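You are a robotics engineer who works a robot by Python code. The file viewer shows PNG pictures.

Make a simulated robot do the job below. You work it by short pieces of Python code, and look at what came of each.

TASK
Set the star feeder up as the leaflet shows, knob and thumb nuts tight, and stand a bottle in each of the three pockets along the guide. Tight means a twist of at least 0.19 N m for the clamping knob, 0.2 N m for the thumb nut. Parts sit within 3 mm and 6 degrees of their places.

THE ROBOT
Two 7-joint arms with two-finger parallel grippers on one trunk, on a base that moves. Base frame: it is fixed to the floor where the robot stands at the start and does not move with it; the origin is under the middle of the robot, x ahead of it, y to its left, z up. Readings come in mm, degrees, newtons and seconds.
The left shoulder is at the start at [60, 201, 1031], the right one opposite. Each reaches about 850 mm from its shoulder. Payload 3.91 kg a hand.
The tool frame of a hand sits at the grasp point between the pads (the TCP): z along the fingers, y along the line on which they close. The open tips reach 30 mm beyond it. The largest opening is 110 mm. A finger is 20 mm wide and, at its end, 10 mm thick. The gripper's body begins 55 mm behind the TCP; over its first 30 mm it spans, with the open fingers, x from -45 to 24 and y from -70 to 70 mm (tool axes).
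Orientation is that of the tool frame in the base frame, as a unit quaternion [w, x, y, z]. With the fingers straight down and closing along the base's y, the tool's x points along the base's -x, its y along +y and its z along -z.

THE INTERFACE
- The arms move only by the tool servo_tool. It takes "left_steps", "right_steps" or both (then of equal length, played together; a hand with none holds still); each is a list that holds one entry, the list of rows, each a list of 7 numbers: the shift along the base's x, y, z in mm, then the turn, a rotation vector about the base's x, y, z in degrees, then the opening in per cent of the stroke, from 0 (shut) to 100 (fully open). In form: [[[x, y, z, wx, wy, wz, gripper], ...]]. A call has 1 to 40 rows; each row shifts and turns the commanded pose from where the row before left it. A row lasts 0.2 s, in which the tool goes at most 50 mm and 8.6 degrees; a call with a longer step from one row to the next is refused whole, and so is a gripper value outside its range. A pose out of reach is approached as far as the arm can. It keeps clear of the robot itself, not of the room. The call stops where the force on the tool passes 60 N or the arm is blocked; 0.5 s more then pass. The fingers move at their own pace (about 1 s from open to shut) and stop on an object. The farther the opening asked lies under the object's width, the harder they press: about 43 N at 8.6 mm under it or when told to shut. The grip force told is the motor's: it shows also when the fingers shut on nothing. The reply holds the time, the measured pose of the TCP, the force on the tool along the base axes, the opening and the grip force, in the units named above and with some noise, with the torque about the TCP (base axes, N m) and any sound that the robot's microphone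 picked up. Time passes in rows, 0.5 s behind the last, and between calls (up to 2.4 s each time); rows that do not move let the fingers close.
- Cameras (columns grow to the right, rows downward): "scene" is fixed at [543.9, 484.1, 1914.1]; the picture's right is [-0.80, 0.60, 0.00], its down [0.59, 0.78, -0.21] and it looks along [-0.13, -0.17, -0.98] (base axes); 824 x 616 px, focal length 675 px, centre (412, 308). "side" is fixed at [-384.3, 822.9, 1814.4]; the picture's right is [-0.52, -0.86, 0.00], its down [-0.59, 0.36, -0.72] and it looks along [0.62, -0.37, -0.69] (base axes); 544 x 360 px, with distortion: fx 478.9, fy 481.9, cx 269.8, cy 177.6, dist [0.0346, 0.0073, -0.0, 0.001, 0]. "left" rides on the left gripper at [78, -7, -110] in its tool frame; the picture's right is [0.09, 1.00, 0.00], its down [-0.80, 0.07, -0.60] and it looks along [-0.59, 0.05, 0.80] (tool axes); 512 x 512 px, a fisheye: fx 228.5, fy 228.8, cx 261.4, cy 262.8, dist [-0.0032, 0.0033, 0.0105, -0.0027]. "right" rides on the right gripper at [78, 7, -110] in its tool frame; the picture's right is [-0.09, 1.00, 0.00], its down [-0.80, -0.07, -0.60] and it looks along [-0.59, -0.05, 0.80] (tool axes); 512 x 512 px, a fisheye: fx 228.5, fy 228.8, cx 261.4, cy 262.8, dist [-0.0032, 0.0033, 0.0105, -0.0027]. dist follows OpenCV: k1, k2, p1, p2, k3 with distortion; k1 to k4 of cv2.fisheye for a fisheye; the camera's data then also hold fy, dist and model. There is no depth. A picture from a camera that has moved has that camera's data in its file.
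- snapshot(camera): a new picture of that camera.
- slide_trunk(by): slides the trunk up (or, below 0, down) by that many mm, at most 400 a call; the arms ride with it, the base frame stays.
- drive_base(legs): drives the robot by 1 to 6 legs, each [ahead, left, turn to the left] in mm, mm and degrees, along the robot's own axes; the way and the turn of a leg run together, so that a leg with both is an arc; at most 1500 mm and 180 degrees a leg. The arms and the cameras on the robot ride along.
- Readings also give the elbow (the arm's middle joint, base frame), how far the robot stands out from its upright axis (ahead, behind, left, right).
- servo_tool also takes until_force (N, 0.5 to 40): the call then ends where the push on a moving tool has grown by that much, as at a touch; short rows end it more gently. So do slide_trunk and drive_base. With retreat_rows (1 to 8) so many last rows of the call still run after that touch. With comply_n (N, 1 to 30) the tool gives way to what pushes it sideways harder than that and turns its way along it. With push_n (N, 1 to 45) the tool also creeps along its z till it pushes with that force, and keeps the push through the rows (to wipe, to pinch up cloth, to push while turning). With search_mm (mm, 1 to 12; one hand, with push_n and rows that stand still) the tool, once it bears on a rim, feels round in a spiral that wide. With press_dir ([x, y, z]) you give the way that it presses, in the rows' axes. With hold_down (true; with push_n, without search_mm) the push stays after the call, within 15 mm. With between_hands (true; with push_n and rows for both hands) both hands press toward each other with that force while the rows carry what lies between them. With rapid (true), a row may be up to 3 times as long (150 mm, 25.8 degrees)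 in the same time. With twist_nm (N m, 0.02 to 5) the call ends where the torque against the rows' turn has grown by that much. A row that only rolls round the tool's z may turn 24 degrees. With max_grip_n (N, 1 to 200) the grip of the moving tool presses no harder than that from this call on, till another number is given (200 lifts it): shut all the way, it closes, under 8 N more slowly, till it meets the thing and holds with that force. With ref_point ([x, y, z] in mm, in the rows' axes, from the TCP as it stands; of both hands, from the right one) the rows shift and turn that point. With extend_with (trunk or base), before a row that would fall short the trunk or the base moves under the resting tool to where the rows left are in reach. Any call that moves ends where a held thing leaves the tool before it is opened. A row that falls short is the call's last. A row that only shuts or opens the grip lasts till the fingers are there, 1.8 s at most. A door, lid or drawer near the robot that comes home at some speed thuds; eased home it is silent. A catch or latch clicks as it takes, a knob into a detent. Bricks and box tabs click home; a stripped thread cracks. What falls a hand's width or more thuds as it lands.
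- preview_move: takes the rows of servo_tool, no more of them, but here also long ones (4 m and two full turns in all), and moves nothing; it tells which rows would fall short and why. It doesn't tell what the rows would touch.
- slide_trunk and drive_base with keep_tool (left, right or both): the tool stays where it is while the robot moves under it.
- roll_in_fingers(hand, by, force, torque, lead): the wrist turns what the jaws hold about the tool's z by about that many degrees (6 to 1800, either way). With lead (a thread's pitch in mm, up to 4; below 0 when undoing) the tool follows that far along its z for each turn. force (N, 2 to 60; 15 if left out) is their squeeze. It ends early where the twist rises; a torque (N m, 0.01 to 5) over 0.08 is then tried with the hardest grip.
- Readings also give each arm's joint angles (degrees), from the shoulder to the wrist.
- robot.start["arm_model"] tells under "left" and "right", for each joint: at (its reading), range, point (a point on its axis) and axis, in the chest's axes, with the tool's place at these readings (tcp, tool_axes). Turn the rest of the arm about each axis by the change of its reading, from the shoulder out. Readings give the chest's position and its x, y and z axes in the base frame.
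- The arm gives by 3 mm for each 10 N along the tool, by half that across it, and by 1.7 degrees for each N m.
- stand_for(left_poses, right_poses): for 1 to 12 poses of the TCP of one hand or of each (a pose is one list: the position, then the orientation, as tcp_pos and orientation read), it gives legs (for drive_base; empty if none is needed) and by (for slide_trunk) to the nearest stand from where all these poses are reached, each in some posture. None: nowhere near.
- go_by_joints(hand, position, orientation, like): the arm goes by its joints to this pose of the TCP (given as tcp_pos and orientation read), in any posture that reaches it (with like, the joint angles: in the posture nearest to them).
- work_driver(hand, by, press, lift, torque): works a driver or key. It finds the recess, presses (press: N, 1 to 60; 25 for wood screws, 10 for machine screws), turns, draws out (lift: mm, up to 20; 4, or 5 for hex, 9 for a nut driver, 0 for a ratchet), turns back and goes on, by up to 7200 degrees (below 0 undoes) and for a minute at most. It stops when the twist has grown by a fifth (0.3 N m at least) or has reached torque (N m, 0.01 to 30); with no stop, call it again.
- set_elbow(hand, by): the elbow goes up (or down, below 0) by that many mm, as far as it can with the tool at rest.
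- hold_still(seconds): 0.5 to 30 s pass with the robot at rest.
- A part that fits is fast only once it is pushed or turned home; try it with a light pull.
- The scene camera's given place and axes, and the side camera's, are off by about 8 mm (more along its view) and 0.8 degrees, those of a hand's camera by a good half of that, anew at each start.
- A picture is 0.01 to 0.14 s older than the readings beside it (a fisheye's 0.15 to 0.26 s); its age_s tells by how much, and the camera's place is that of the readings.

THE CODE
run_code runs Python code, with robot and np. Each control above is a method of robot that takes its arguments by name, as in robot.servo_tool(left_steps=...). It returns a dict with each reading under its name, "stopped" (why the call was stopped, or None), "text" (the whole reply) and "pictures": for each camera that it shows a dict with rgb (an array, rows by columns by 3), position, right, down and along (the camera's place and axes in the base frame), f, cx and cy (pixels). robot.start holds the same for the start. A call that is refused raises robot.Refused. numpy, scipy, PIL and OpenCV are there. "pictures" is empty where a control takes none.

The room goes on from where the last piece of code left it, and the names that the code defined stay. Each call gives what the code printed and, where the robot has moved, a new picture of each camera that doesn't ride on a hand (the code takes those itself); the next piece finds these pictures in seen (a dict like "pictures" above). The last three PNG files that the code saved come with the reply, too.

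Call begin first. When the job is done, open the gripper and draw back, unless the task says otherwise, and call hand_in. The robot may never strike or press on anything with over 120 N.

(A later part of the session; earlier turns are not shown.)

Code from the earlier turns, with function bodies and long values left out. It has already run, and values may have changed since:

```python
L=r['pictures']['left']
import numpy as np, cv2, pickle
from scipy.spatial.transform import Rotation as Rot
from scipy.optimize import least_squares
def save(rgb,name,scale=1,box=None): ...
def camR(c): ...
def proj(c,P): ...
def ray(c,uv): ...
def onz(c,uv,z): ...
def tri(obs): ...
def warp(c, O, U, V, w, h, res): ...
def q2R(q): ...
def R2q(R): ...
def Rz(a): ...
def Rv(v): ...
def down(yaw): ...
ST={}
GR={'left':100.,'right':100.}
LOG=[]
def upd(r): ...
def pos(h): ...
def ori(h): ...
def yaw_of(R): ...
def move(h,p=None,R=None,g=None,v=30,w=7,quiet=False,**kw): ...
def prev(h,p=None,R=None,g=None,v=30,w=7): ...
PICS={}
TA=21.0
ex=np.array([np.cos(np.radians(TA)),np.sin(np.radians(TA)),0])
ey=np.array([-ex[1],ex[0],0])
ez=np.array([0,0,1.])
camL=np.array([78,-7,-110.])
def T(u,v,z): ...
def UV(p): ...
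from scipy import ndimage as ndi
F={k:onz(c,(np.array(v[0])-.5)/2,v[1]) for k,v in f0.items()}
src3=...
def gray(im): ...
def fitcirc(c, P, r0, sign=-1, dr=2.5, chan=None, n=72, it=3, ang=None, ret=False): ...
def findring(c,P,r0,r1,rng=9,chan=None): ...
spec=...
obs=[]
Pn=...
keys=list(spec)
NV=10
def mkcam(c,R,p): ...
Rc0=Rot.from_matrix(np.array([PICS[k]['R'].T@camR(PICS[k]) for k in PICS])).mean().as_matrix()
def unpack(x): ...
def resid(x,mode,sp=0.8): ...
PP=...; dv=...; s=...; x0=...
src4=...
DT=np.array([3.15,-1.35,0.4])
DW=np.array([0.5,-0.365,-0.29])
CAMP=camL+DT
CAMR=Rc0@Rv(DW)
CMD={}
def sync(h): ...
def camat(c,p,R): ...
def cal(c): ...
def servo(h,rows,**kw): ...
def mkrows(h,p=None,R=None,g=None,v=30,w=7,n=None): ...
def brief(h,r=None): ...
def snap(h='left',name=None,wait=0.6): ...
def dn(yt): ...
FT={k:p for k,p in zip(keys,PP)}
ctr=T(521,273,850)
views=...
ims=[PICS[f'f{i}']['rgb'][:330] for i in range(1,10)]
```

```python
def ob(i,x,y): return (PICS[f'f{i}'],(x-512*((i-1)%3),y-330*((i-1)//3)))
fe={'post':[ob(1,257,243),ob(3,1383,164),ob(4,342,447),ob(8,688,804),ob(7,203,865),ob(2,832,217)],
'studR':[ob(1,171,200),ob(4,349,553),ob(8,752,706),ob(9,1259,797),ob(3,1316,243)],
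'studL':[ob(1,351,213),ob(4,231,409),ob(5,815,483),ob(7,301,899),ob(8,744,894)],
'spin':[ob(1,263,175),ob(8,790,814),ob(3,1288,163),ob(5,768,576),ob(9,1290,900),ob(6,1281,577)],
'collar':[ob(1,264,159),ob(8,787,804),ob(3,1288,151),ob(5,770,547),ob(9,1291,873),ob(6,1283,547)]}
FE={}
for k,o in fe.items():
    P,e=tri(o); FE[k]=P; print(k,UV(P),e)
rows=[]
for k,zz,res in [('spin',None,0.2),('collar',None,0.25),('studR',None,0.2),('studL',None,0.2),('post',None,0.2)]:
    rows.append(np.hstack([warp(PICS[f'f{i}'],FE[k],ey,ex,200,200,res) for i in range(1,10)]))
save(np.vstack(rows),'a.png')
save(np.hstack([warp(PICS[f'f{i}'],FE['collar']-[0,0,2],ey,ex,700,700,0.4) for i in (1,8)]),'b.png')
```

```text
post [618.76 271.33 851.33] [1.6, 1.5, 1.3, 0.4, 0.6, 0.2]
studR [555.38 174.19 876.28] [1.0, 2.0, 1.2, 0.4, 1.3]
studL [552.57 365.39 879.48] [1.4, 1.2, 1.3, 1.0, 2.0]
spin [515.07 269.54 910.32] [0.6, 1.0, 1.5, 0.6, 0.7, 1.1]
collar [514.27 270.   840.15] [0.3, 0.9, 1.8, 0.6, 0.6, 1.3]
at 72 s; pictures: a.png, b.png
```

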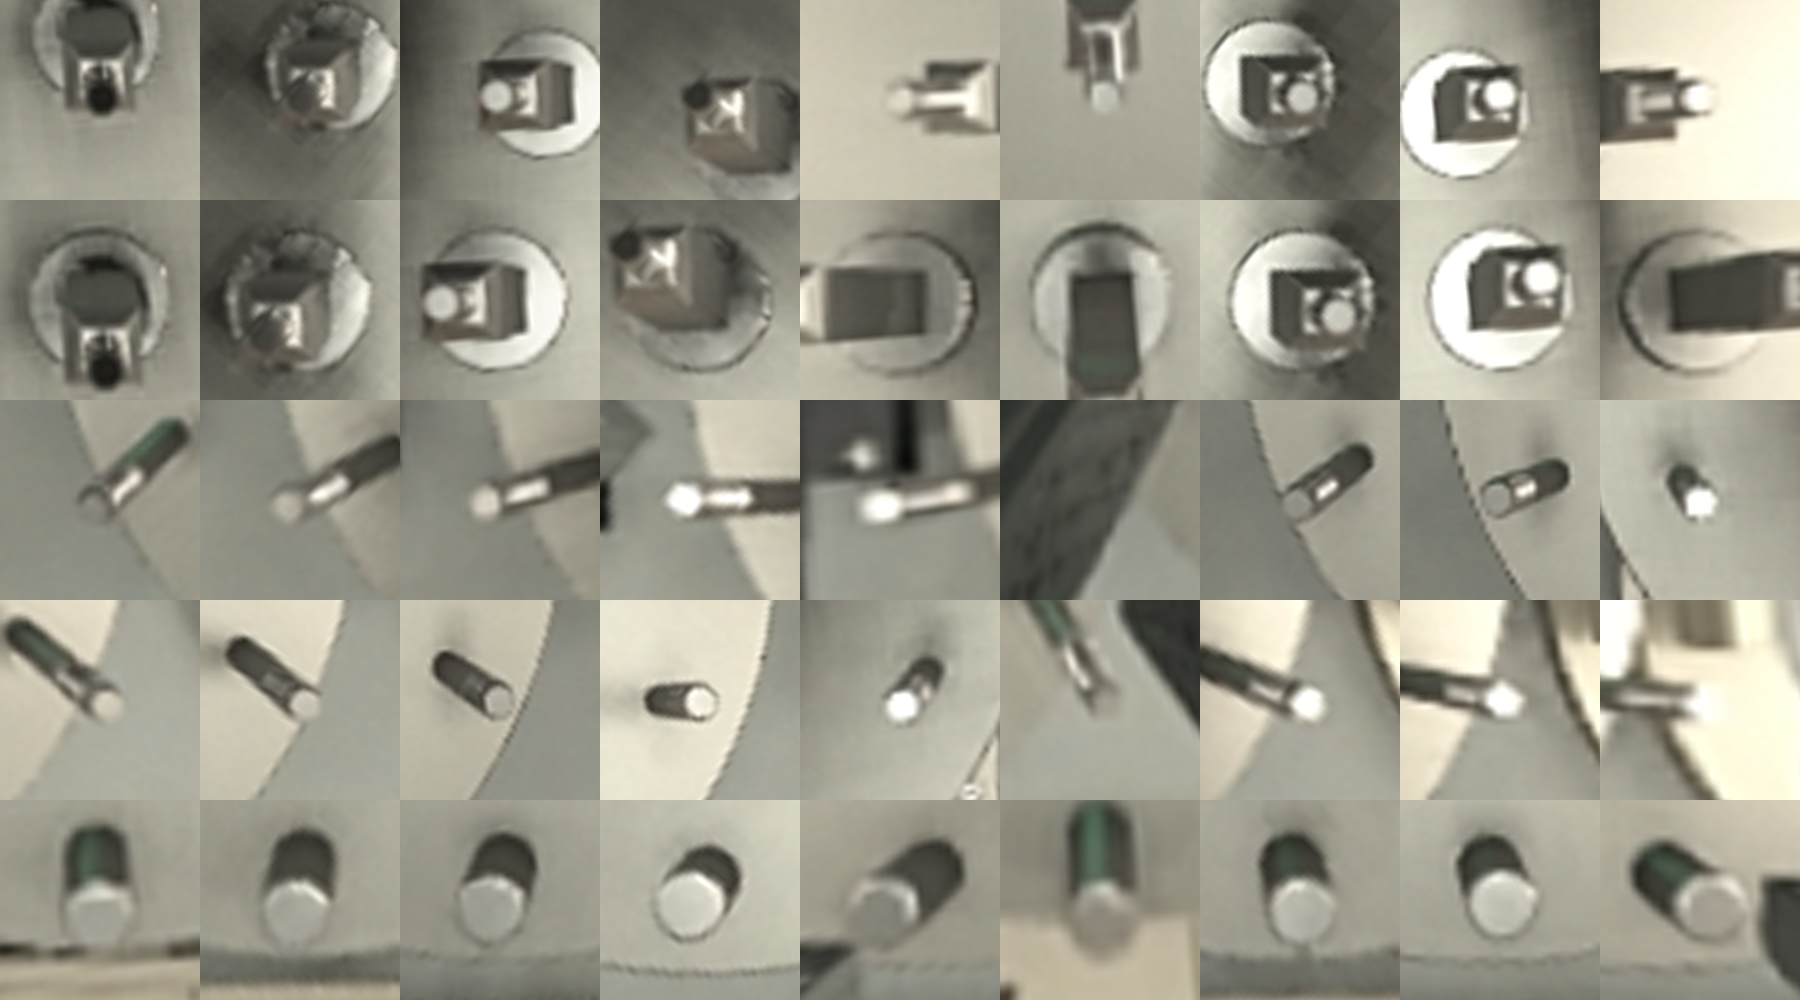

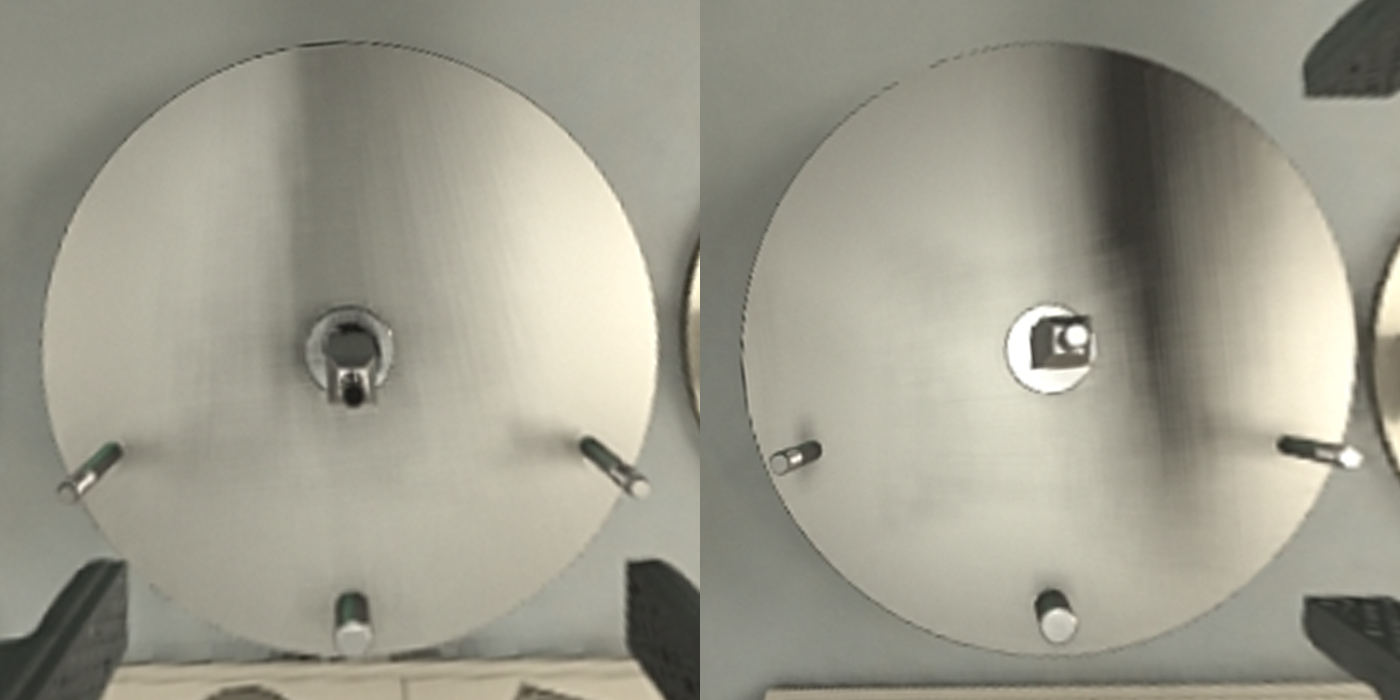

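```python
pk={'spin':{1:(101,97),3:(96,96),4:(97,96),5:(102,101),6:(104,97),7:(102,99),8:(100,94),9:(98,97)},
'studR':{1:(94,102),2:(88,104),3:(85,102),4:(84,99),5:(80,106),7:(98,103),8:(97,98),9:(100,102)},
'studL':{1:(108,106),2:(104,103),3:(99,101),4:(102,102),5:(101,106),7:(107,104),8:(105,100),9:(104,104)},
'post':{1:(99,113),2:(98,110),3:(90,108),4:(91,106),5:(84,112),6:(103,118),7:(103,108),8:(103,105),9:(112,105)}}
fobs=[]
for k,d in pk.items():
    for i,(x,y) in d.items(): fobs.append((i,k,proj(PICS[f'f{i}'],FE[k]+ey*(x-100)*.2+ex*(y-100)*.2)))
src5=r'''
def edgepts(c,P,r0,dr=3,n=120,ang=None):
    img=np.asarray(c['rgb']).astype(np.float32).mean(-1)
    a=np.linspace(0,2*np.pi,n,endpoint=False) if ang is None else np.radians(ang)
    rr=r0+np.linspace(-dr,dr,61); d=np.stack([np.cos(a),np.sin(a),0*a],-1)
    uv=proj(c,P+d[:,None,:]*rr[None,:,None]); v=ndi.map_coordinates(img,[uv[...,1],uv[...,0]],order=3,mode='nearest')
    g=np.abs(ndi.gaussian_filter1d(v,3,axis=1,order=1,mode='nearest')); 
    g2=g**2; j=g.argmax(1); msk=np.abs(np.arange(61)[None]-j[:,None])<=int(1.6/(rr[1]-rr[0])); re=(g2*msk*rr).sum(1)/((g2*msk).sum(1)+1e-9)
    ok=(g.max(1)>0.35)&(j>3)&(j<57)&(v.min(1)>25)&(uv[:,30,1]<285)
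    return proj(c,P+d*re[:,None])[ok]
'''
open('h5.py','w').write(src5); exec(src5)
DC=FE['collar']-[0,0,4]; DRad=124; fk=list(pk)
cams={i:PICS[f'f{i}'] for i in range(1,10)}
for it in range(3):
    E={i:edgepts(cams[i],DC,DRad,dr=[5,3,2.5][it]) for i in cams}
    def mk(x):
        dv=x[:54].reshape(9,6); return {i:camat(PICS[f'f{i}'],PICS[f'f{i}']['hp']+dv[i-1,:3],Rv(dv[i-1,3:])@PICS[f'f{i}']['hR']) for i in range(1,10)},dv
    def res(x):
        cs,dv=mk(x); PPf=x[58:].reshape(-1,3); out=[]
        for i in cs: out+=list((np.linalg.norm(onz(cs[i],E[i],x[56])[:,:2]-x[54:56],axis=1)-x[57])/0.6)
        for i,k,uv in fobs: out+=list((proj(cs[i],PPf[fk.index(k)])-uv)/0.25)
        return np.array(out+list((dv[:,:3]/0.55).ravel())+list((dv[:,3:]/0.08).ravel()))
    x0=np.concatenate([np.zeros(54),DC,[DRad],np.array([FE[k] for k in fk]).ravel()]) if it==0 else s.x
    s=least_squares(res,x0,loss='soft_l1',max_nfev=25); cams,dv=mk(s.x); DC=s.x[54:57].copy(); DRad=s.x[57]
    print(s.cost,UV(DC),DRad,[len(e) for e in E.values()])
for k,P in zip(fk,s.x[58:].reshape(-1,3)):
    FE[k]=P; d=UV(P)-UV(DC); print(k,UV(P),np.hypot(d[0],d[1]),np.degrees(np.arctan2(d[1],d[0])))
print(dv)
for i in cams: print(UV(cams[i]['hp']-cams[i]['raw']['cmd'][0]))
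FC=cams
# side views of spindle and stud
ims=[]
for i,k in [(5,'spin'),(6,'spin'),(9,'spin'),(4,'studR'),(8,'studL'),(5,'post')]:
    c=cams[i]; P=FE[k].copy(); P[2]=870; n=c['position']-P; n[2]=0; n/=np.linalg.norm(n)
    im=warp(c,P,np.cross(ez,n),-ez,250,600,0.2).copy()
    for z in range(820,930,10): y=int(300-(z-870)/.2); cv2.line(im,(0,y),(25,y),(255,0,0),1); cv2.putText(im,str(z),(27,y+4),0,0.4,(255,0,0))
    ims.append(im)
save(np.hstack(ims),'a.png')
```

```text
477.37542241383017 [514.1  269.84 839.09] 122.21422373284801 [115, 119, 116, 120, 108, 106, 119, 118, 113]
319.70957428578777 [514.23 269.8  837.92] 122.75853757733469 [115, 118, 117, 119, 102, 100, 118, 117, 113]
265.5340580071479 [514.26 269.79 837.59] 122.91335848975993 [114, 115, 115, 116, 103, 95, 119, 117, 111]
spin [514.46 269.54 910.98] 0.32417341270830935 -51.806525395396655
studR [554.87 174.85 881.4 ] 103.26017758749859 -66.84180447053527
studL [552.8  365.39 881.64] 103.07364849721313 68.04042851268412
post [617.6  271.06 857.94] 103.35238129451893 0.7024777531912817
[[ 0.19 -0.08 -0.02 -0.02  0.04  0.05]
 [ 0.16  0.01 -0.16 -0.02  0.03 -0.03]
 [-0.14  0.71  0.48  0.01  0.01 -0.03]
 [-0.23  0.24 -0.15 -0.03 -0.01 -0.  ]
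 [-0.12 -0.97 -0.55  0.   -0.04  0.02]
 [ 0.39 -0.63  0.37 -0.01 -0.02 -0.01]
 [-0.18 -0.36  0.04  0.02 -0.15  0.02]
 [ 0.43  0.13  0.55  0.01 -0.03 -0.01]
 [-0.46  1.01 -0.53  0.02  0.05 -0.02]]
[ 0.03  0.94 -0.22]
[-1.15  2.05 -0.03]
[-0.63  0.71  0.89]
[-0.76  1.79  1.7 ]
[-1.81  0.4   1.24]
[-0.8   0.4   0.78]
[-0.36 -0.94  1.03]
[-0.72  0.2   0.24]
[-0.55  2.39 -0.58]
at 72 s; pictures: a.png
```

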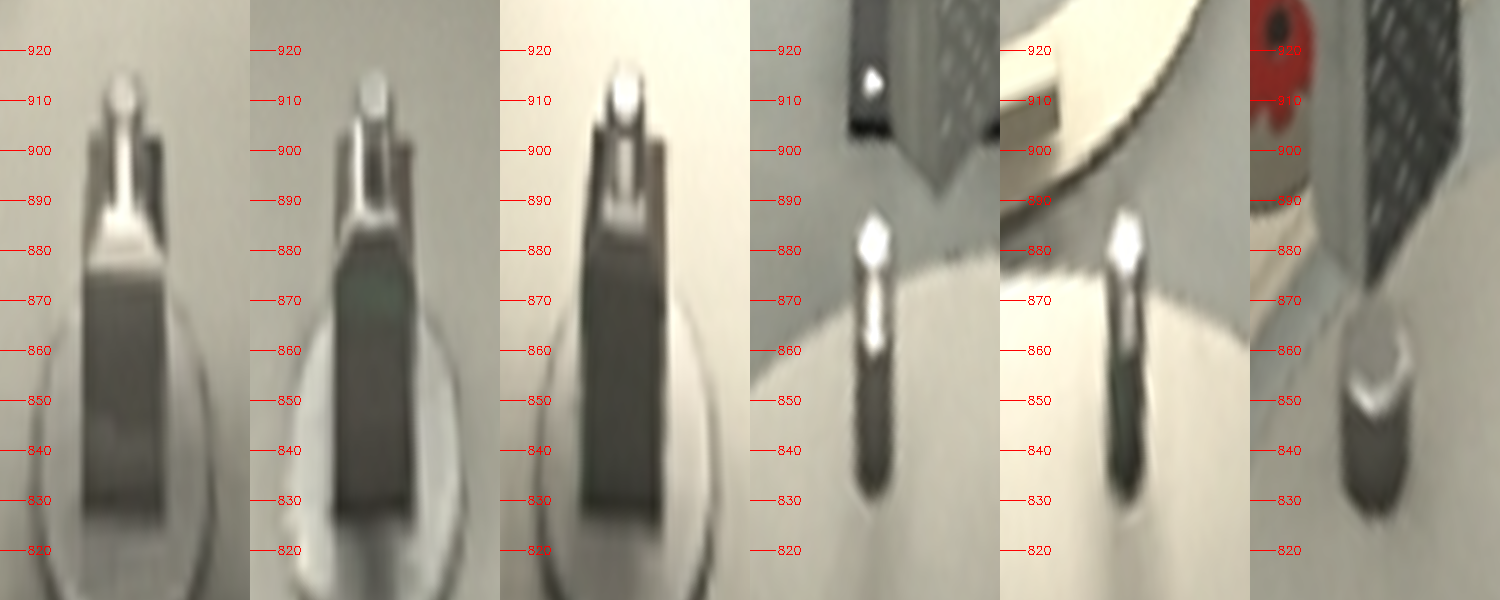

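```python
move('left',T(520,200,1050),dn(0))
def PQ(u,v,z,y): return [float(a) for a in T(u,v,z)]+R2q(dn(y))
far=[PQ(808,-172,830,0),PQ(830,52,880,0),PQ(660,-207,880,0)]
near=[PQ(514,270,990,0),PQ(617,270,1000,0),PQ(520,440,830,90),PQ(365,-153,880,0)]
print(robot.stand_for(left_poses=far+near)['text'])
print(robot.stand_for(left_poses=[far[1]]+near[:3],right_poses=[far[0],far[2],PQ(690,25,830,0)])['text'])
prev('right',[230,-330,850],down(30))
move('right',[230,-330,850],down(30))
c=snap('right'); save(c['rgb'],'a.png',2); RU=c
save(seen['side']['rgb'],'b.png',4,(300,130,544,360))
```

```text
l t=75.3 uvz=[ 519.81  200.86 1051.  ] cmd=[ 520.  200. 1050.] yawT=-0.3 tilt=[0.23, -0.04] F=[-0.49  0.4  -0.1 ] T=[-0.02  0.01 -0.02] gap=110.1 gf=0.0
legs: [[150.0, 75.0, 0.0], [0.0, 0.0, -30.0]]
by: 100.0
legs: [[225.0, 150.0, 0.0], [0.0, 0.0, 30.0]]
by: 100.0
every row is in reach
r t=79.1 uvz=[  96.25 -389.67  849.3 ] cmd=[  96.46 -390.51  850.  ] yawT=9.1 tilt=[-0.1, 0.13] F=[ 0.97 -0.27  0.  ] T=[0.02 0.   0.03] gap=110.3 gf=0.0
at 80 s; pictures: scene, side, a.png, b.png
```

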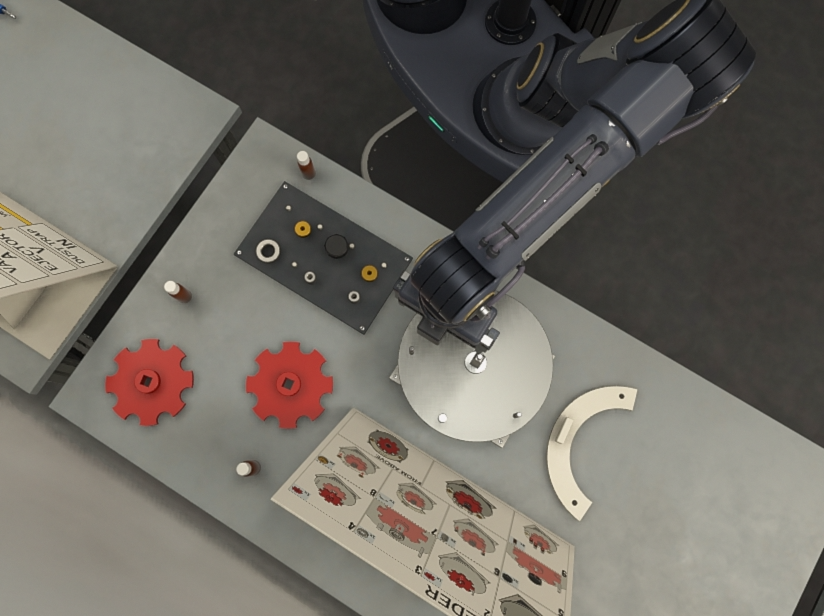

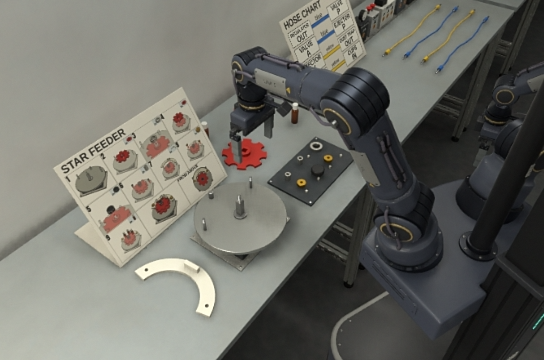

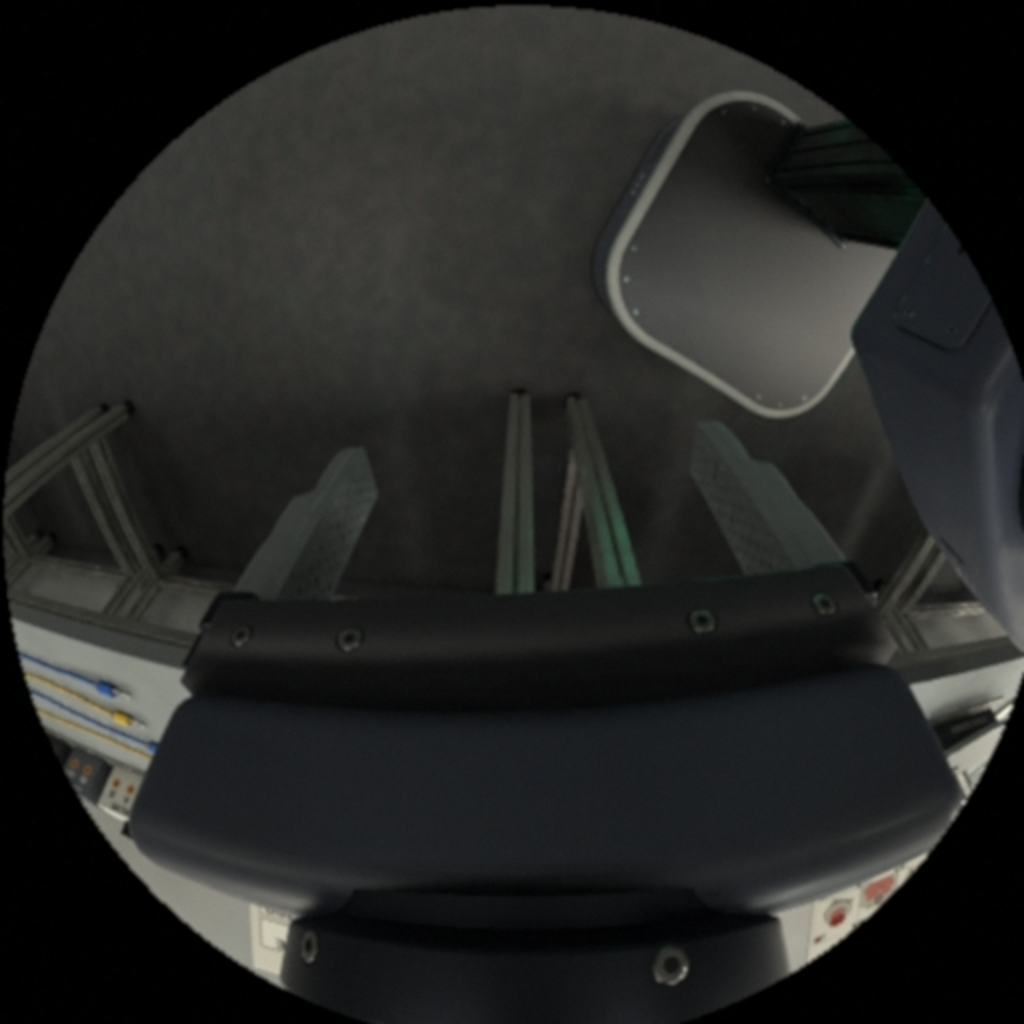

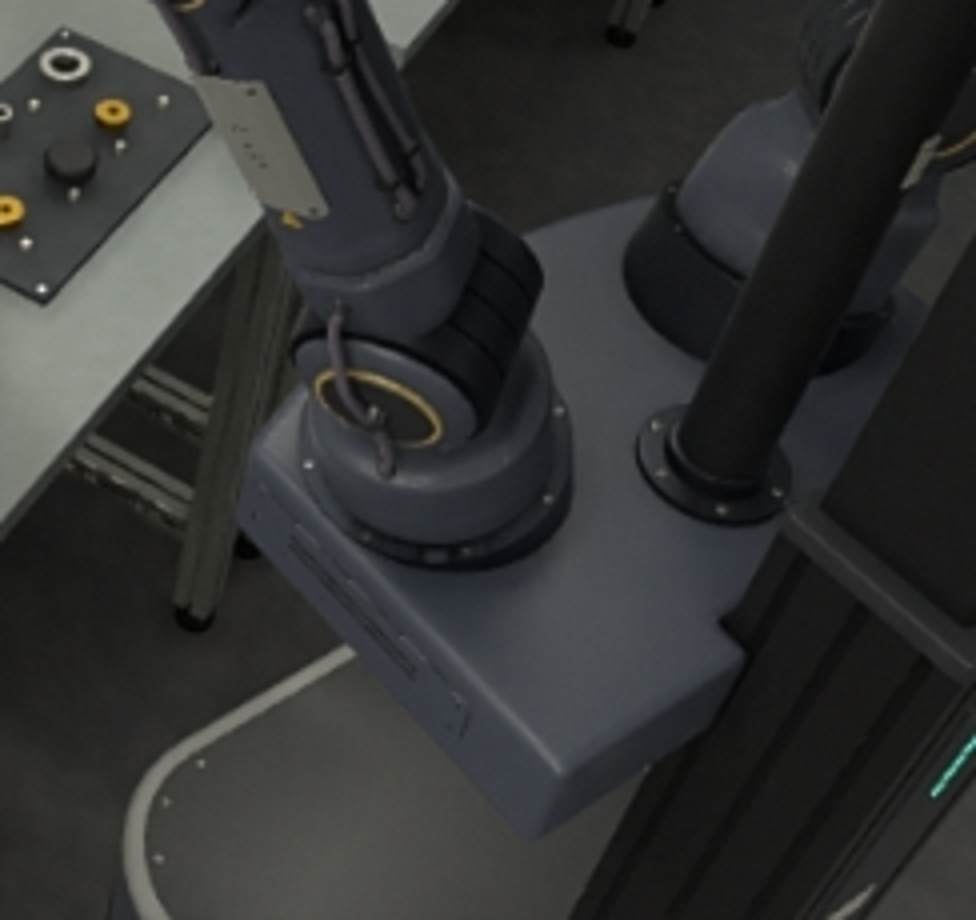

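```python
SD=seen['side']; SC=seen['scene']
def sd(x,y): return (SD,(300+x/4,130+y/4))
P,e=tri([sd(195,622),(RU,(577/2,398/2))]); print('leg',P,UV(P),e, UV(onz(RU,(577/2,398/2),0)),UV(onz(SD,sd(195,622)[1],0)))
P,e=tri([sd(258,450),(SC,(517,180))]); print('chestFL top',P,UV(P),e)
P,e=tri([sd(240,520),(SC,(517,187))]); print('chestFL bot',P,UV(P),e)
P,e=tri([sd(562,772),(SC,(636,90))]); print('chestRL top',P,UV(P),e)
P,e=tri([sd(240,520),(L,(352/2,100/2))]); print('chestFL bot',P,UV(P),e)
P,e=tri([sd(200,764),(RU,(780/2,404/2))]); print('base screw',P,e)
P,e=tri([(SC,(436,124)),(R0:=robot.start['pictures']['right'],(572/2,175/2)),(L,(180/2,173/2))]); print('led',P,e)
for z in (150,200):
    print(z,[onz(RU,(x/2,y/2),z)[:2] for x,y in [(595,270),(610,315),(650,350),(700,378),(770,418),(815,405),(850,360),(660,140)]])
print([onz(R0,(x/2,y/2),800)[:2] for x,y in [(272,175),(400,188),(500,186),(600,174),(745,134)]])
for z in (780,):
    print('edge',[UV(onz(PICS['t0'],(x/2,y/2),z)) for x,y in [(480,36),(700,62),(350,42)]])
print(ST['stands out'])
ims=[warp(PICS[k],T(700,-50,790),ey,ex,900,700,0.6) for k in ('t2','t7')]
save(np.hstack(ims),'a.png')
```

```text
leg [ 446.56 -100.31   10.7 ] [ 380.95 -253.68   10.7 ] [4.7, 4.4] [ 364.04 -250.65    0.  ] [ 403.83 -267.02    0.  ]
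chestFL top [140.37 235.58 872.14] [215.47 169.63 872.14] [2.0, 3.1]
chestFL bot [131.16 239.73 818.06] [208.36 176.8  818.06] [0.9, 1.3]
chestRL top [-116.31  236.31  879.33] [-23.89 262.3  879.33] [0.5, 0.6]
chestFL bot [140.95 238.75 800.09] [217.15 172.38 800.09] [2.5, 3.4]
base screw [198.73 132.71 301.96] [4.6, 4.4]
led [176.97  67.2  825.43] [3.5, 3.5, 5.5]
150 [array([ 160.05, -227.79]), array([ 219.48, -166.31]), array([240.91, -68.93]), array([238.32,  47.69]), array([227.61, 238.24]), array([144.4 , 318.83]), array([ 14.45, 329.6 ]), array([-105.15, -239.58])]
200 [array([ 160.04, -236.14]), array([ 215.8 , -178.47]), array([235.91, -87.1 ]), array([233.48,  22.31]), array([223.44, 201.09]), array([145.36, 276.7 ]), array([ 23.44, 286.81]), array([ -88.77, -247.21])]
[array([ 101.65, -253.81]), array([ 158.6 , -107.94]), array([173.45,  -3.18]), array([165.94, 101.29]), array([106.26, 267.37])]
edge [array([332.77, -71.36, 780.  ]), array([329.  ,  52.49, 780.  ]), array([ 331.18, -146.89,  780.  ])]
[461.0, 287.0, 443.0, 520.0]
at 80 s; pictures: a.png
```

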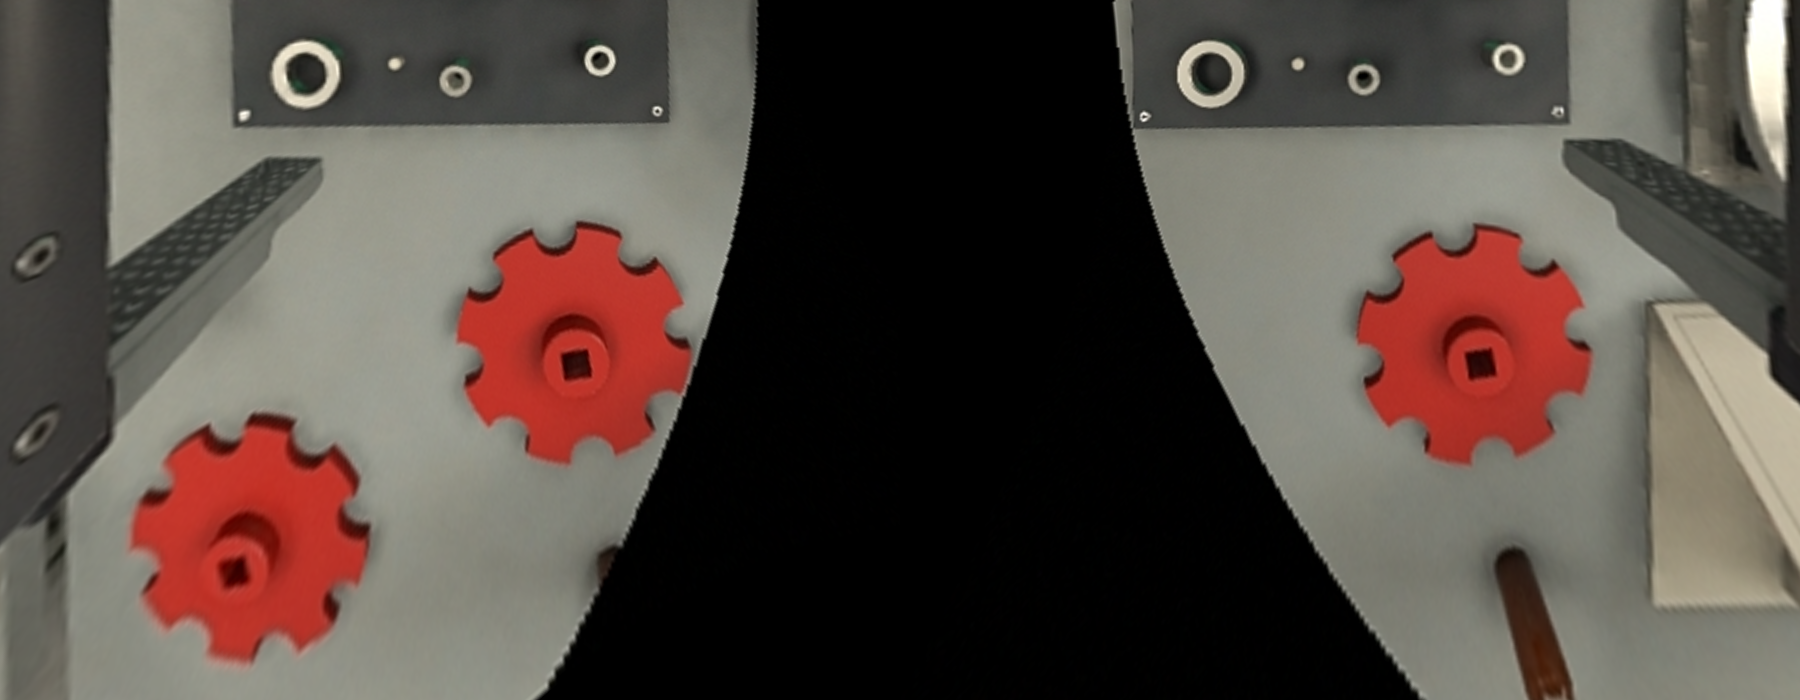

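```python
move('right',[230,-330,1100],down(0))
r=upd(robot.slide_trunk(by=95)); print(r['stopped'],ST['chest position'])
r=upd(robot.drive_base(legs=[[0,0,-14],[112,2,0]])); print(r['text'])
sync('left'); sync('right')
```

```text
r t=81.9 uvz=[  96.71 -389.31 1096.9 ] cmd=[  96.46 -390.51 1100.  ] yawT=-20.9 tilt=[-0.03, 0.26] F=[ 0.33  0.3  -0.2 ] T=[-0.03  0.01  0.01] gap=110.3 gf=0.0
None [0.1, -1.1, 1126.3]
time: 86.0
left_tcp_pos: [601.3, 241.0, 1144.6]
left_orientation: [0.001, -0.063, 0.998, 0.0]
left_contact_force: [0.5, -0.2, 0.0]
left_ft_torque: [-0.01, 0.0, 0.01]
left_finger_gap: 110.1
left_grip_force: 0.1
left_joint angles: [33.6, 10.4, 23.4, 92.0, -24.6, 75.7, 15.8]
left_elbow: [299.6, 285.6, 1429.2]
right_tcp_pos: [256.8, -398.3, 1191.9]
right_orientation: [-0.002, 0.117, 0.993, 0.002]
right_contact_force: [0.3, -1.0, 0.5]
right_ft_torque: [0.0, -0.01, 0.02]
right_finger_gap: 110.3
right_grip_force: 0.1
right_joint angles: [-39.8, -30.4, -27.5, 116.1, -32.8, 96.5, 13.8]
right_elbow: [-54.6, -401.9, 1362.4]
trunk travel left (down, up): [-570.0, 20.0]
robot x, y, heading: [105.3, -25.5, -13.8]
stands out: [462.0, 287.0, 444.0, 479.0]
chest position: [112.0, -25.1, 1125.3]
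chest axes: [[0.9716, -0.2366, -0.0013], [0.2366, 0.9716, -0.0001], [0.0012, -0.0002, 1.0]]
at 86 s; pictures: scene, side
```

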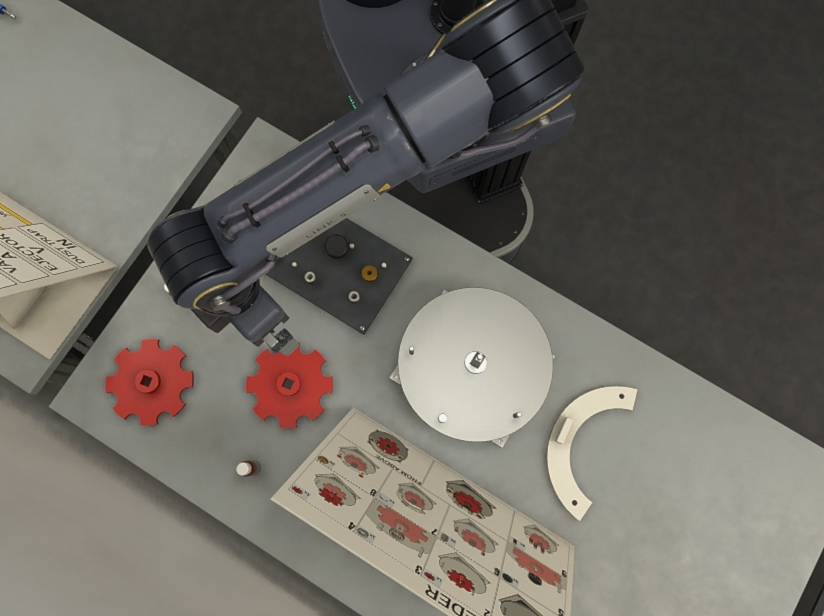

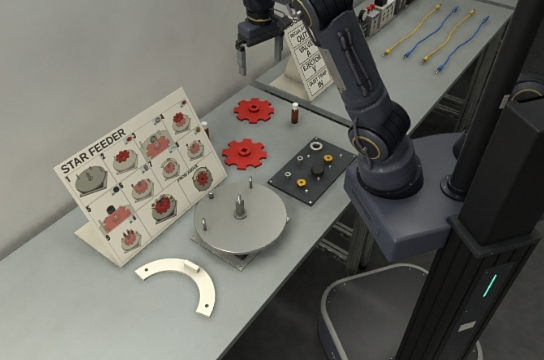

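```python
views=[('a0',T(715,-20,950),0),('a1',T(690,-30,900),-90),('a2',T(690,20,900),0),('a3',T(790,-150,930),-30),('a4',T(780,-120,900),-90),('a5',T(790,-165,900),0)]
for n,p,y in views:
    r=move('left',p,dn(y),w=8,quiet=True)
    if r['stopped']: break
    c=snap('left',n,wait=0.8); print(UV(c['hp']-p),ST['left_joint angles'])
ims=[PICS[f'a{i}']['rgb'][:330] for i in range(6)]
save(np.vstack([np.hstack(ims[i*3:i*3+3]) for i in range(2)]),'a.png',1.2)
S1=T(692,27,803); S2=T(810,-170,803)
save(np.vstack([np.hstack([warp(PICS[k],S,ey,ex,550,550,0.3) for k in ks]) for S,ks in [(S1,['a0','a1','a2']),(S2,['a3','a4','a5'])]]),'b.png')
```

```text
[-2.37 -0.69  0.24] [30.9, 37.3, 14.6, 88.8, -35.5, 53.2, 36.1]
[-0.83 -0.15 -0.31] [41.0, 43.9, 28.2, 94.2, -52.0, 50.8, -40.1]
[-0.61  0.58 -0.05] [35.2, 38.1, 10.6, 96.3, -37.3, 42.8, 34.6]
[-1.38  1.49  1.71] [19.9, 58.9, 19.1, 56.5, -39.4, 67.6, 10.7]
[0.2  1.47 1.11] [28.2, 59.7, 27.8, 62.7, -48.9, 65.0, -46.0]
[-1.58  0.62  0.46] [17.2, 63.0, 14.2, 53.9, -36.2, 64.8, 39.9]
at 105 s; pictures: scene, side, a.png, b.png
```

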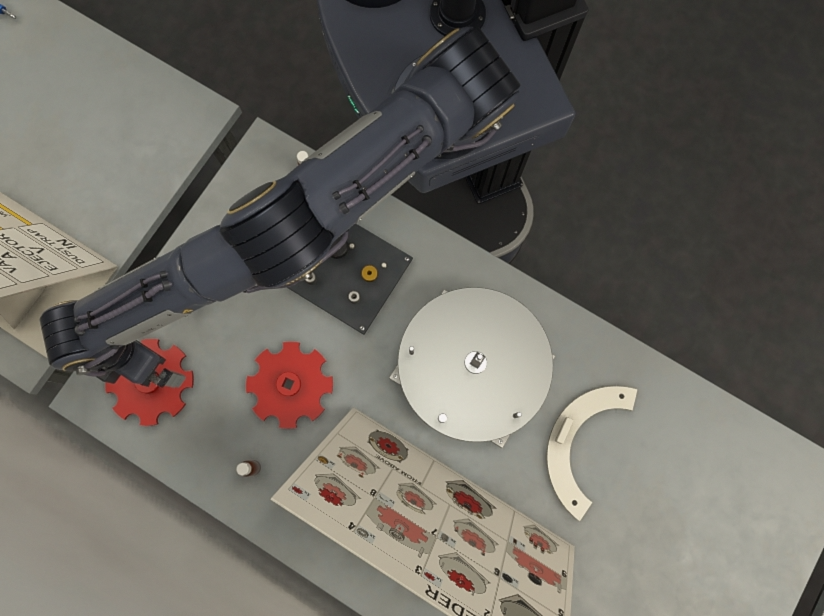

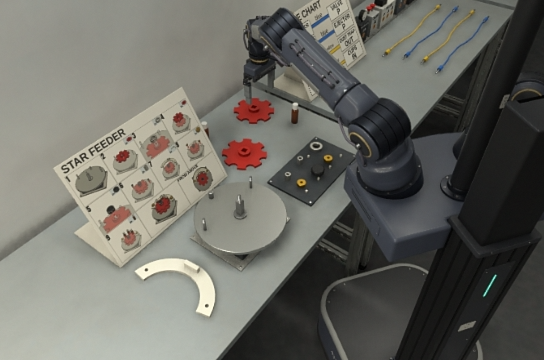

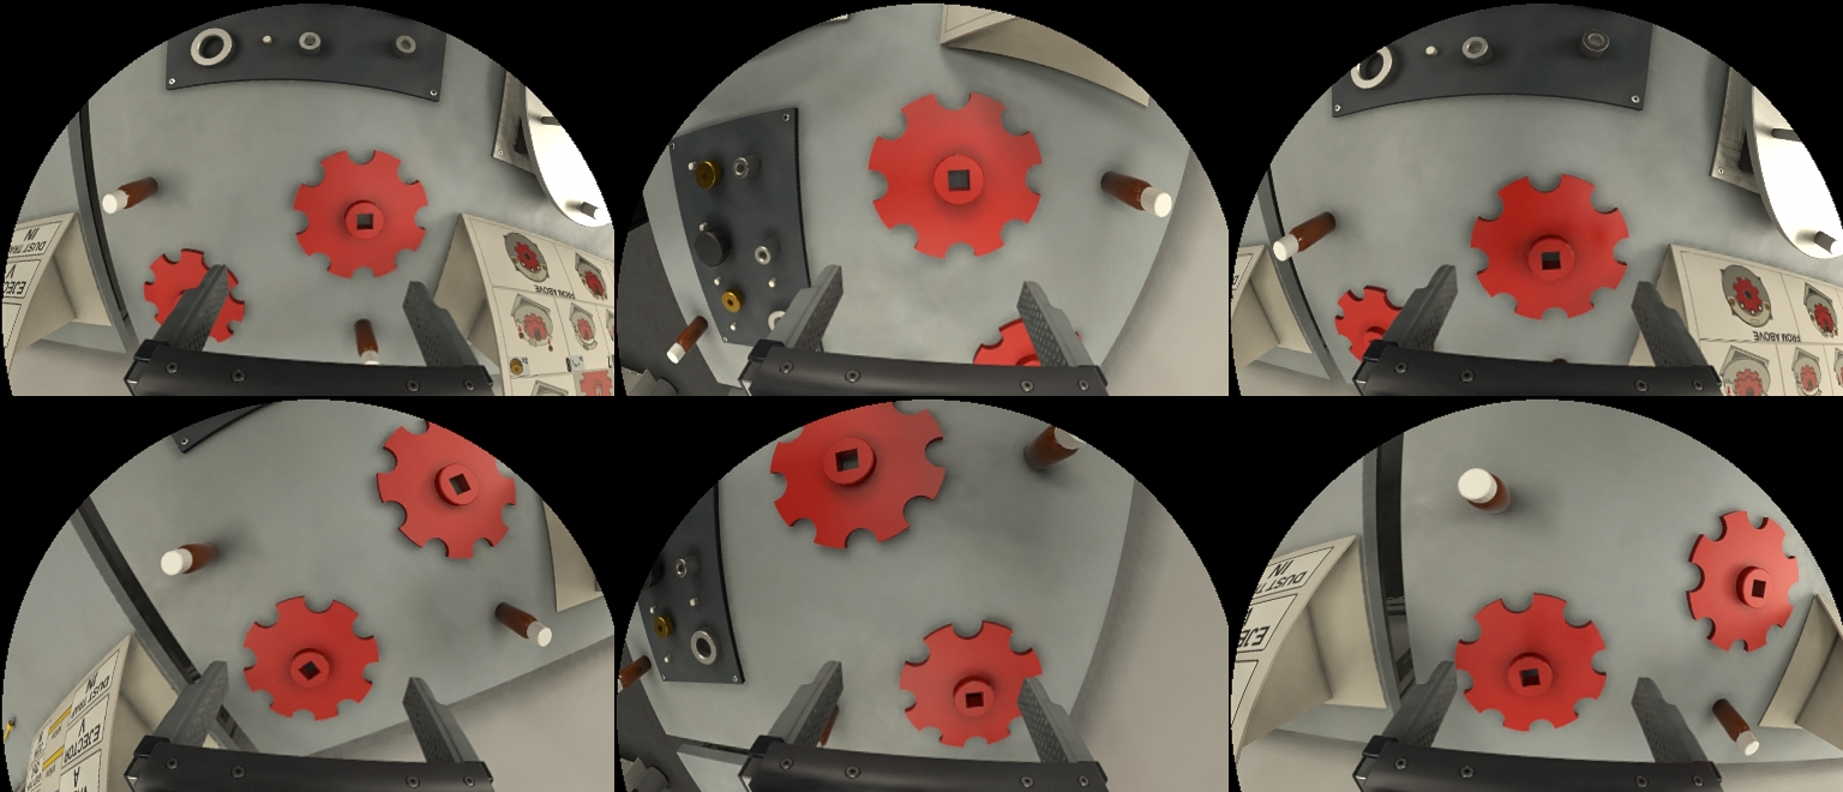

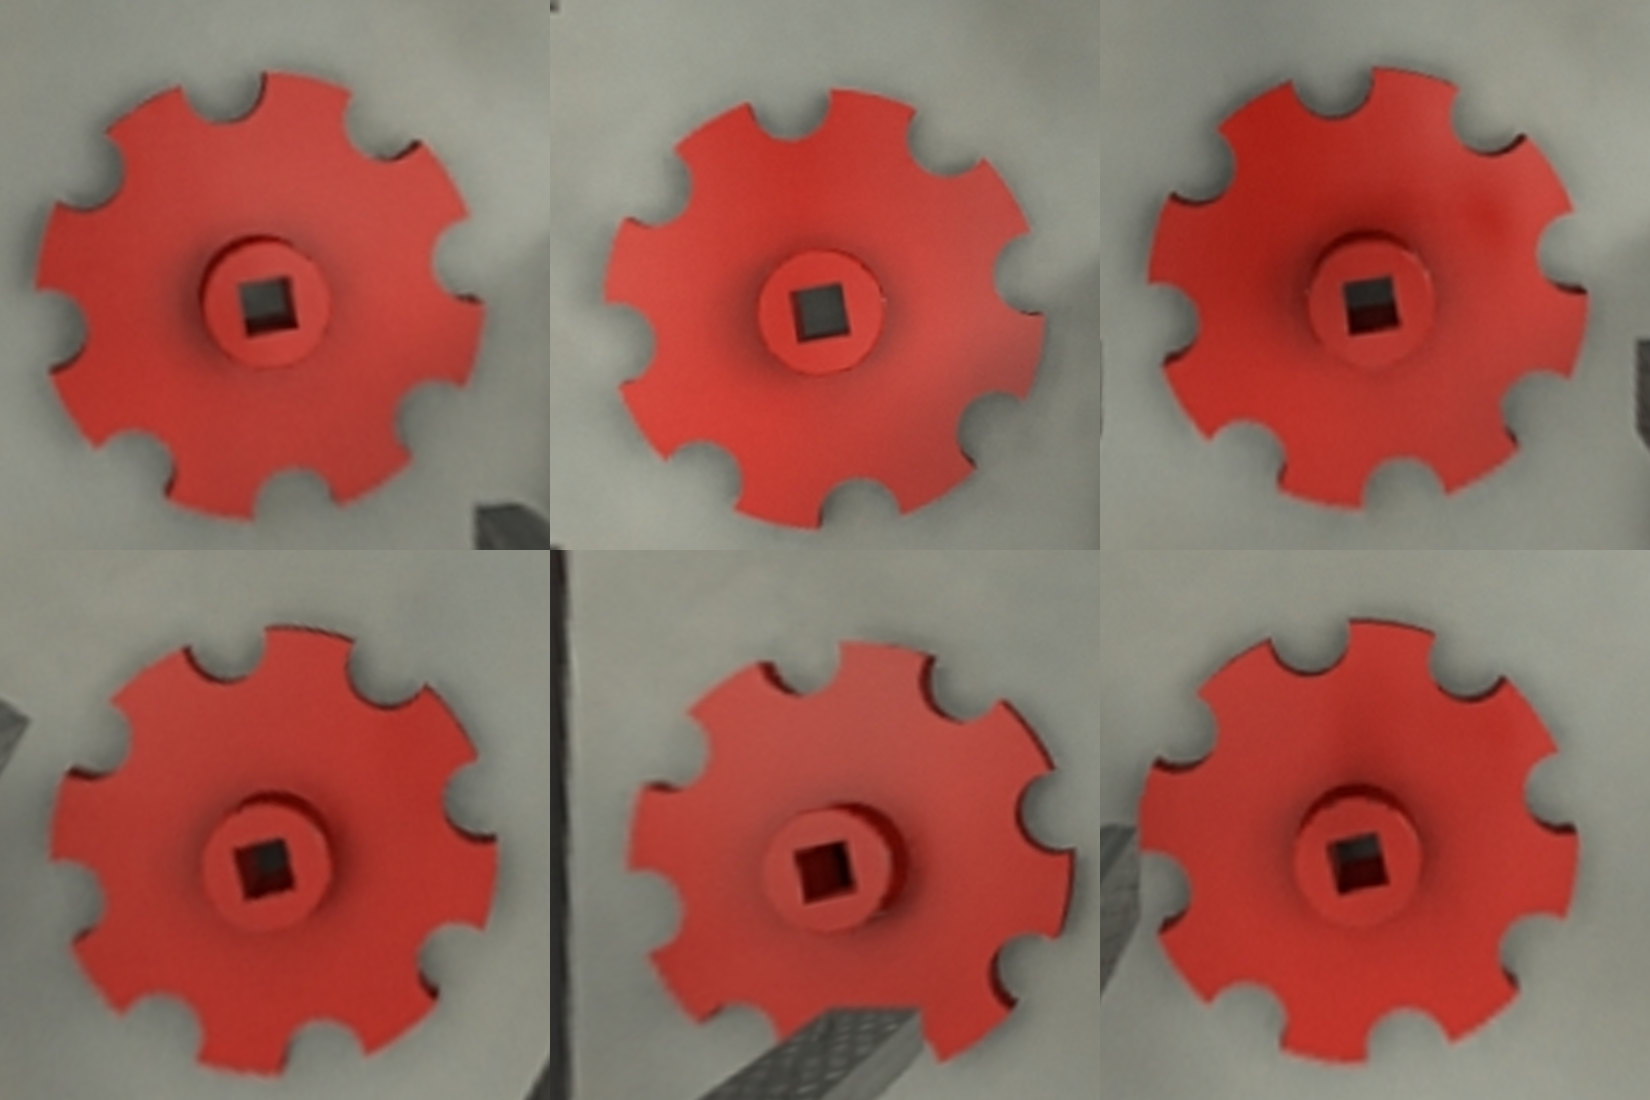

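```python
src6=r'''
def edges(c,P,N,dr=2.0,chan=(1/3,1/3,1/3),sign=-1,thr=0.3,sig=0.35):
    # along N (outward) find edge; sign -1: falls outward, +1 rises, 0 either
    img=np.asarray(c['rgb']).astype(np.float32)@np.array(chan,np.float32)
    n=41; t=np.linspace(-dr,dr,n); st=t[1]-t[0]
    uv=proj(c,P[:,None]+N[:,None]*t[None,:,None]); v=ndi.map_coordinates(img,[uv[...,1],uv[...,0]],order=3,mode='nearest')
    g=ndi.gaussian_filter1d(v,max(sig/st,1),axis=1,order=1,mode='nearest')/st; g=np.abs(g) if sign==0 else g*sign
    j=g.argmax(1); ok=(j>1)&(j<n-2); j=np.clip(j,1,n-2); ii=np.arange(len(P))
    den=g[ii,j-1]-2*g[ii,j]+g[ii,j+1]; off=np.clip(0.5*(g[ii,j-1]-g[ii,j+1])/np.where(den<-1e-9,den,-1e9),-1,1)
    s=t[j]+off*st; gm=g[ii,j]; ok&=gm>max(thr*np.percentile(gm,80),2)
    u0=uv[:,n//2]; ok&=(np.hypot(u0[:,0]-c['cx'],u0[:,1]-c['cy'])<252)&(u0[:,1]<290)
    return proj(c,P+N*s[:,None]),ok
def circ(r,n=48,c0=(0,0),a=None):
    a=np.linspace(0,2*np.pi,n,endpoint=False) if a is None else np.radians(a)
    N=np.stack([np.cos(a),np.sin(a),0*a],-1); return N*r+[c0[0],c0[1],0],N
def star_outline(Ro,Rp,rp):
    P=[];N=[]
    for k in range(8):
        p,n=circ(Ro,a=45*k+22.5+np.linspace(-9,9,5)); P+=[p];N+=[n]
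        p,n=circ(rp,c0=Rp*np.array([np.cos(np.pi/4*k),np.sin(np.pi/4*k)]),a=45*k+180+np.linspace(-75,75,9)); P+=[p];N+=[-n]
    return np.vstack(P),np.vstack(N)
def square(w,n=5):
    P=[];N=[]
    for k in range(4):
        for t in np.linspace(-.32,.32,n)*w: P.append(Rz(90*k)@[w/2,t,0]); N.append(Rz(90*k)@[1,0,0])
    return np.array(P),np.array(N)
RED=(1,-.5,-.5); LUM=(1/3,1/3,1/3)
def fitmodel(cams,model,x0,free=None,drs=(4,2.5,1.5,1.2),verbose=True,fs=0.25):
    # model(x,cam)-> list of (P,N,chan,sign,sil) in world; sil: keep only edges whose wall is hidden
    x=np.array(x0,float); free=list(range(len(x))) if free is None else free
    for dr in drs:
        ob=[]
        for c in cams:
            o=[]
            for P,N,ch,sg,sil in model(x):
                uv,ok=edges(c,P,N,dr,ch,sg)
                if sil: ok&=((c['position']-P)*N).sum(1)*sil<8
                o.append((ray(c,uv),ok))
            ob.append(o)
        def res(y):
            xx=x.copy(); xx[free]=y; out=[]; M=model(xx)
            for c,o in zip(cams,ob):
                for (P,N,ch,sg,sil),(d,ok) in zip(M,o):
                    n=np.cross(N,np.cross(N,ez)+1e-9); tg=np.cross(ez,N); up=np.cross(N,tg); up/=np.linalg.norm(up,axis=1)[:,None]
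                    t=((P-c['position'])*up).sum(1)/(d*up).sum(1); Q=c['position']+d*t[:,None]
                    out.append(((Q-P)*N).sum(1)[ok])
            return np.concatenate(out)
        s=least_squares(res,x[free],loss='cauchy',f_scale=max(fs,dr/6)); x[free]=s.x
    if verbose: print('fit',x,'n',len(s.fun),'med',np.median(np.abs(s.fun)).round(2))
    return x
def Tw(u,v,z,a): 
    R=Rz(TA+a); o=T(u,v,z); return lambda P,N,dz=0:((P+[0,0,dz])@R.T+o,N@R.T)
def starmodel(x):
    u,v,z,a,hh,Ro,Rp,rp,w,rh=x; f=Tw(u,v,z,a)
    return [f(*star_outline(Ro,Rp,rp))+(RED,-1,1), f(*square(w),hh)+((1,0,0),1,0), f(*circ(rh),hh)+((1,0,0),-1,-1)]
def overlay(c,M,O,size=500,res=0.3):
    im=warp(c,O,ey,ex,size,size,res).copy()
    for m in M:
        Q=onz(c,proj(c,m[0]),O[2])-O
        for q in Q: cv2.circle(im,(int((q@ey/res+size/2-.5)*16),int((q@ex/res+size/2-.5)*16)),14,(0,255,255),-1,cv2.LINE_AA,4)
    return im
'''
open('h6.py','w').write(src6); exec(src6)
xs1=fitmodel([PICS[k] for k in('a0','a1','a2','a3','a4','a5')],starmodel,[702,25,789,9,14,72,70,13,16.5,19],drs=(5,4,2.5,1.5,1.2))
xs2=fitmodel([PICS[k] for k in('a3','a4','a5','a0')],starmodel,[821,-170,789,12,14,72,70,13,16.5,19],drs=(5,4,2.5,1.5,1.2))
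save(np.hstack([overlay(PICS['a2'],starmodel(xs1),T(*xs1[:3]),550),overlay(PICS['a4'],starmodel(xs1),T(*xs1[:3]),550),overlay(PICS['a5'],starmodel(xs2),T(*xs2[:3]),550)]),'a.png')
for k in('a0','a1','a2'):
    for f,r0 in [('ring',19.5),('sl1',8.5),('s3',3),('s4',3)]:
        P=findring(PICS[k],FT[f],r0*.6,r0,5); P,r,e=fitcirc(PICS[k],P,r0,dr=1.5); print(k,f,UV(P-FT[f]),round(r,1),round(e,2))
```

```text
fit [704.1   26.04 783.43   9.64  11.67  72.44  69.93  13.39  16.2   19.5 ] n 668 med 0.36
fit [ 826.34 -175.27  781.98   13.35   12.42   72.85   70.69   13.63   16.57   19.92] n 388 med 0.22
a0 ring [2.88 0.61 0.  ] 19.4 0.13
a0 sl1 [2.84 0.71 0.  ] 8.6 0.09
a0 s3 [2.07 0.8  0.  ] 3.2 0.12
a0 s4 [2.85 0.47 0.  ] 2.9 0.12
a1 ring [ 5.55 -0.43  0.  ] 20.6 0.5
a1 sl1 [ 4.5  -0.01  0.  ] 8.6 0.13
a1 s3 [ 3.87 -0.81  0.  ] 3.3 0.1
a1 s4 [8.75 2.06 0.  ] 3.1 0.32
a2 ring [3.95 0.93 0.  ] 19.4 0.26
a2 sl1 [3.95 0.83 0.  ] 8.7 0.08
a2 s3 [2.86 0.54 0.  ] 2.8 0.12
a2 s4 [3.81 1.03 0.  ] 2.9 0.16
at 105 s; pictures: a.png
```

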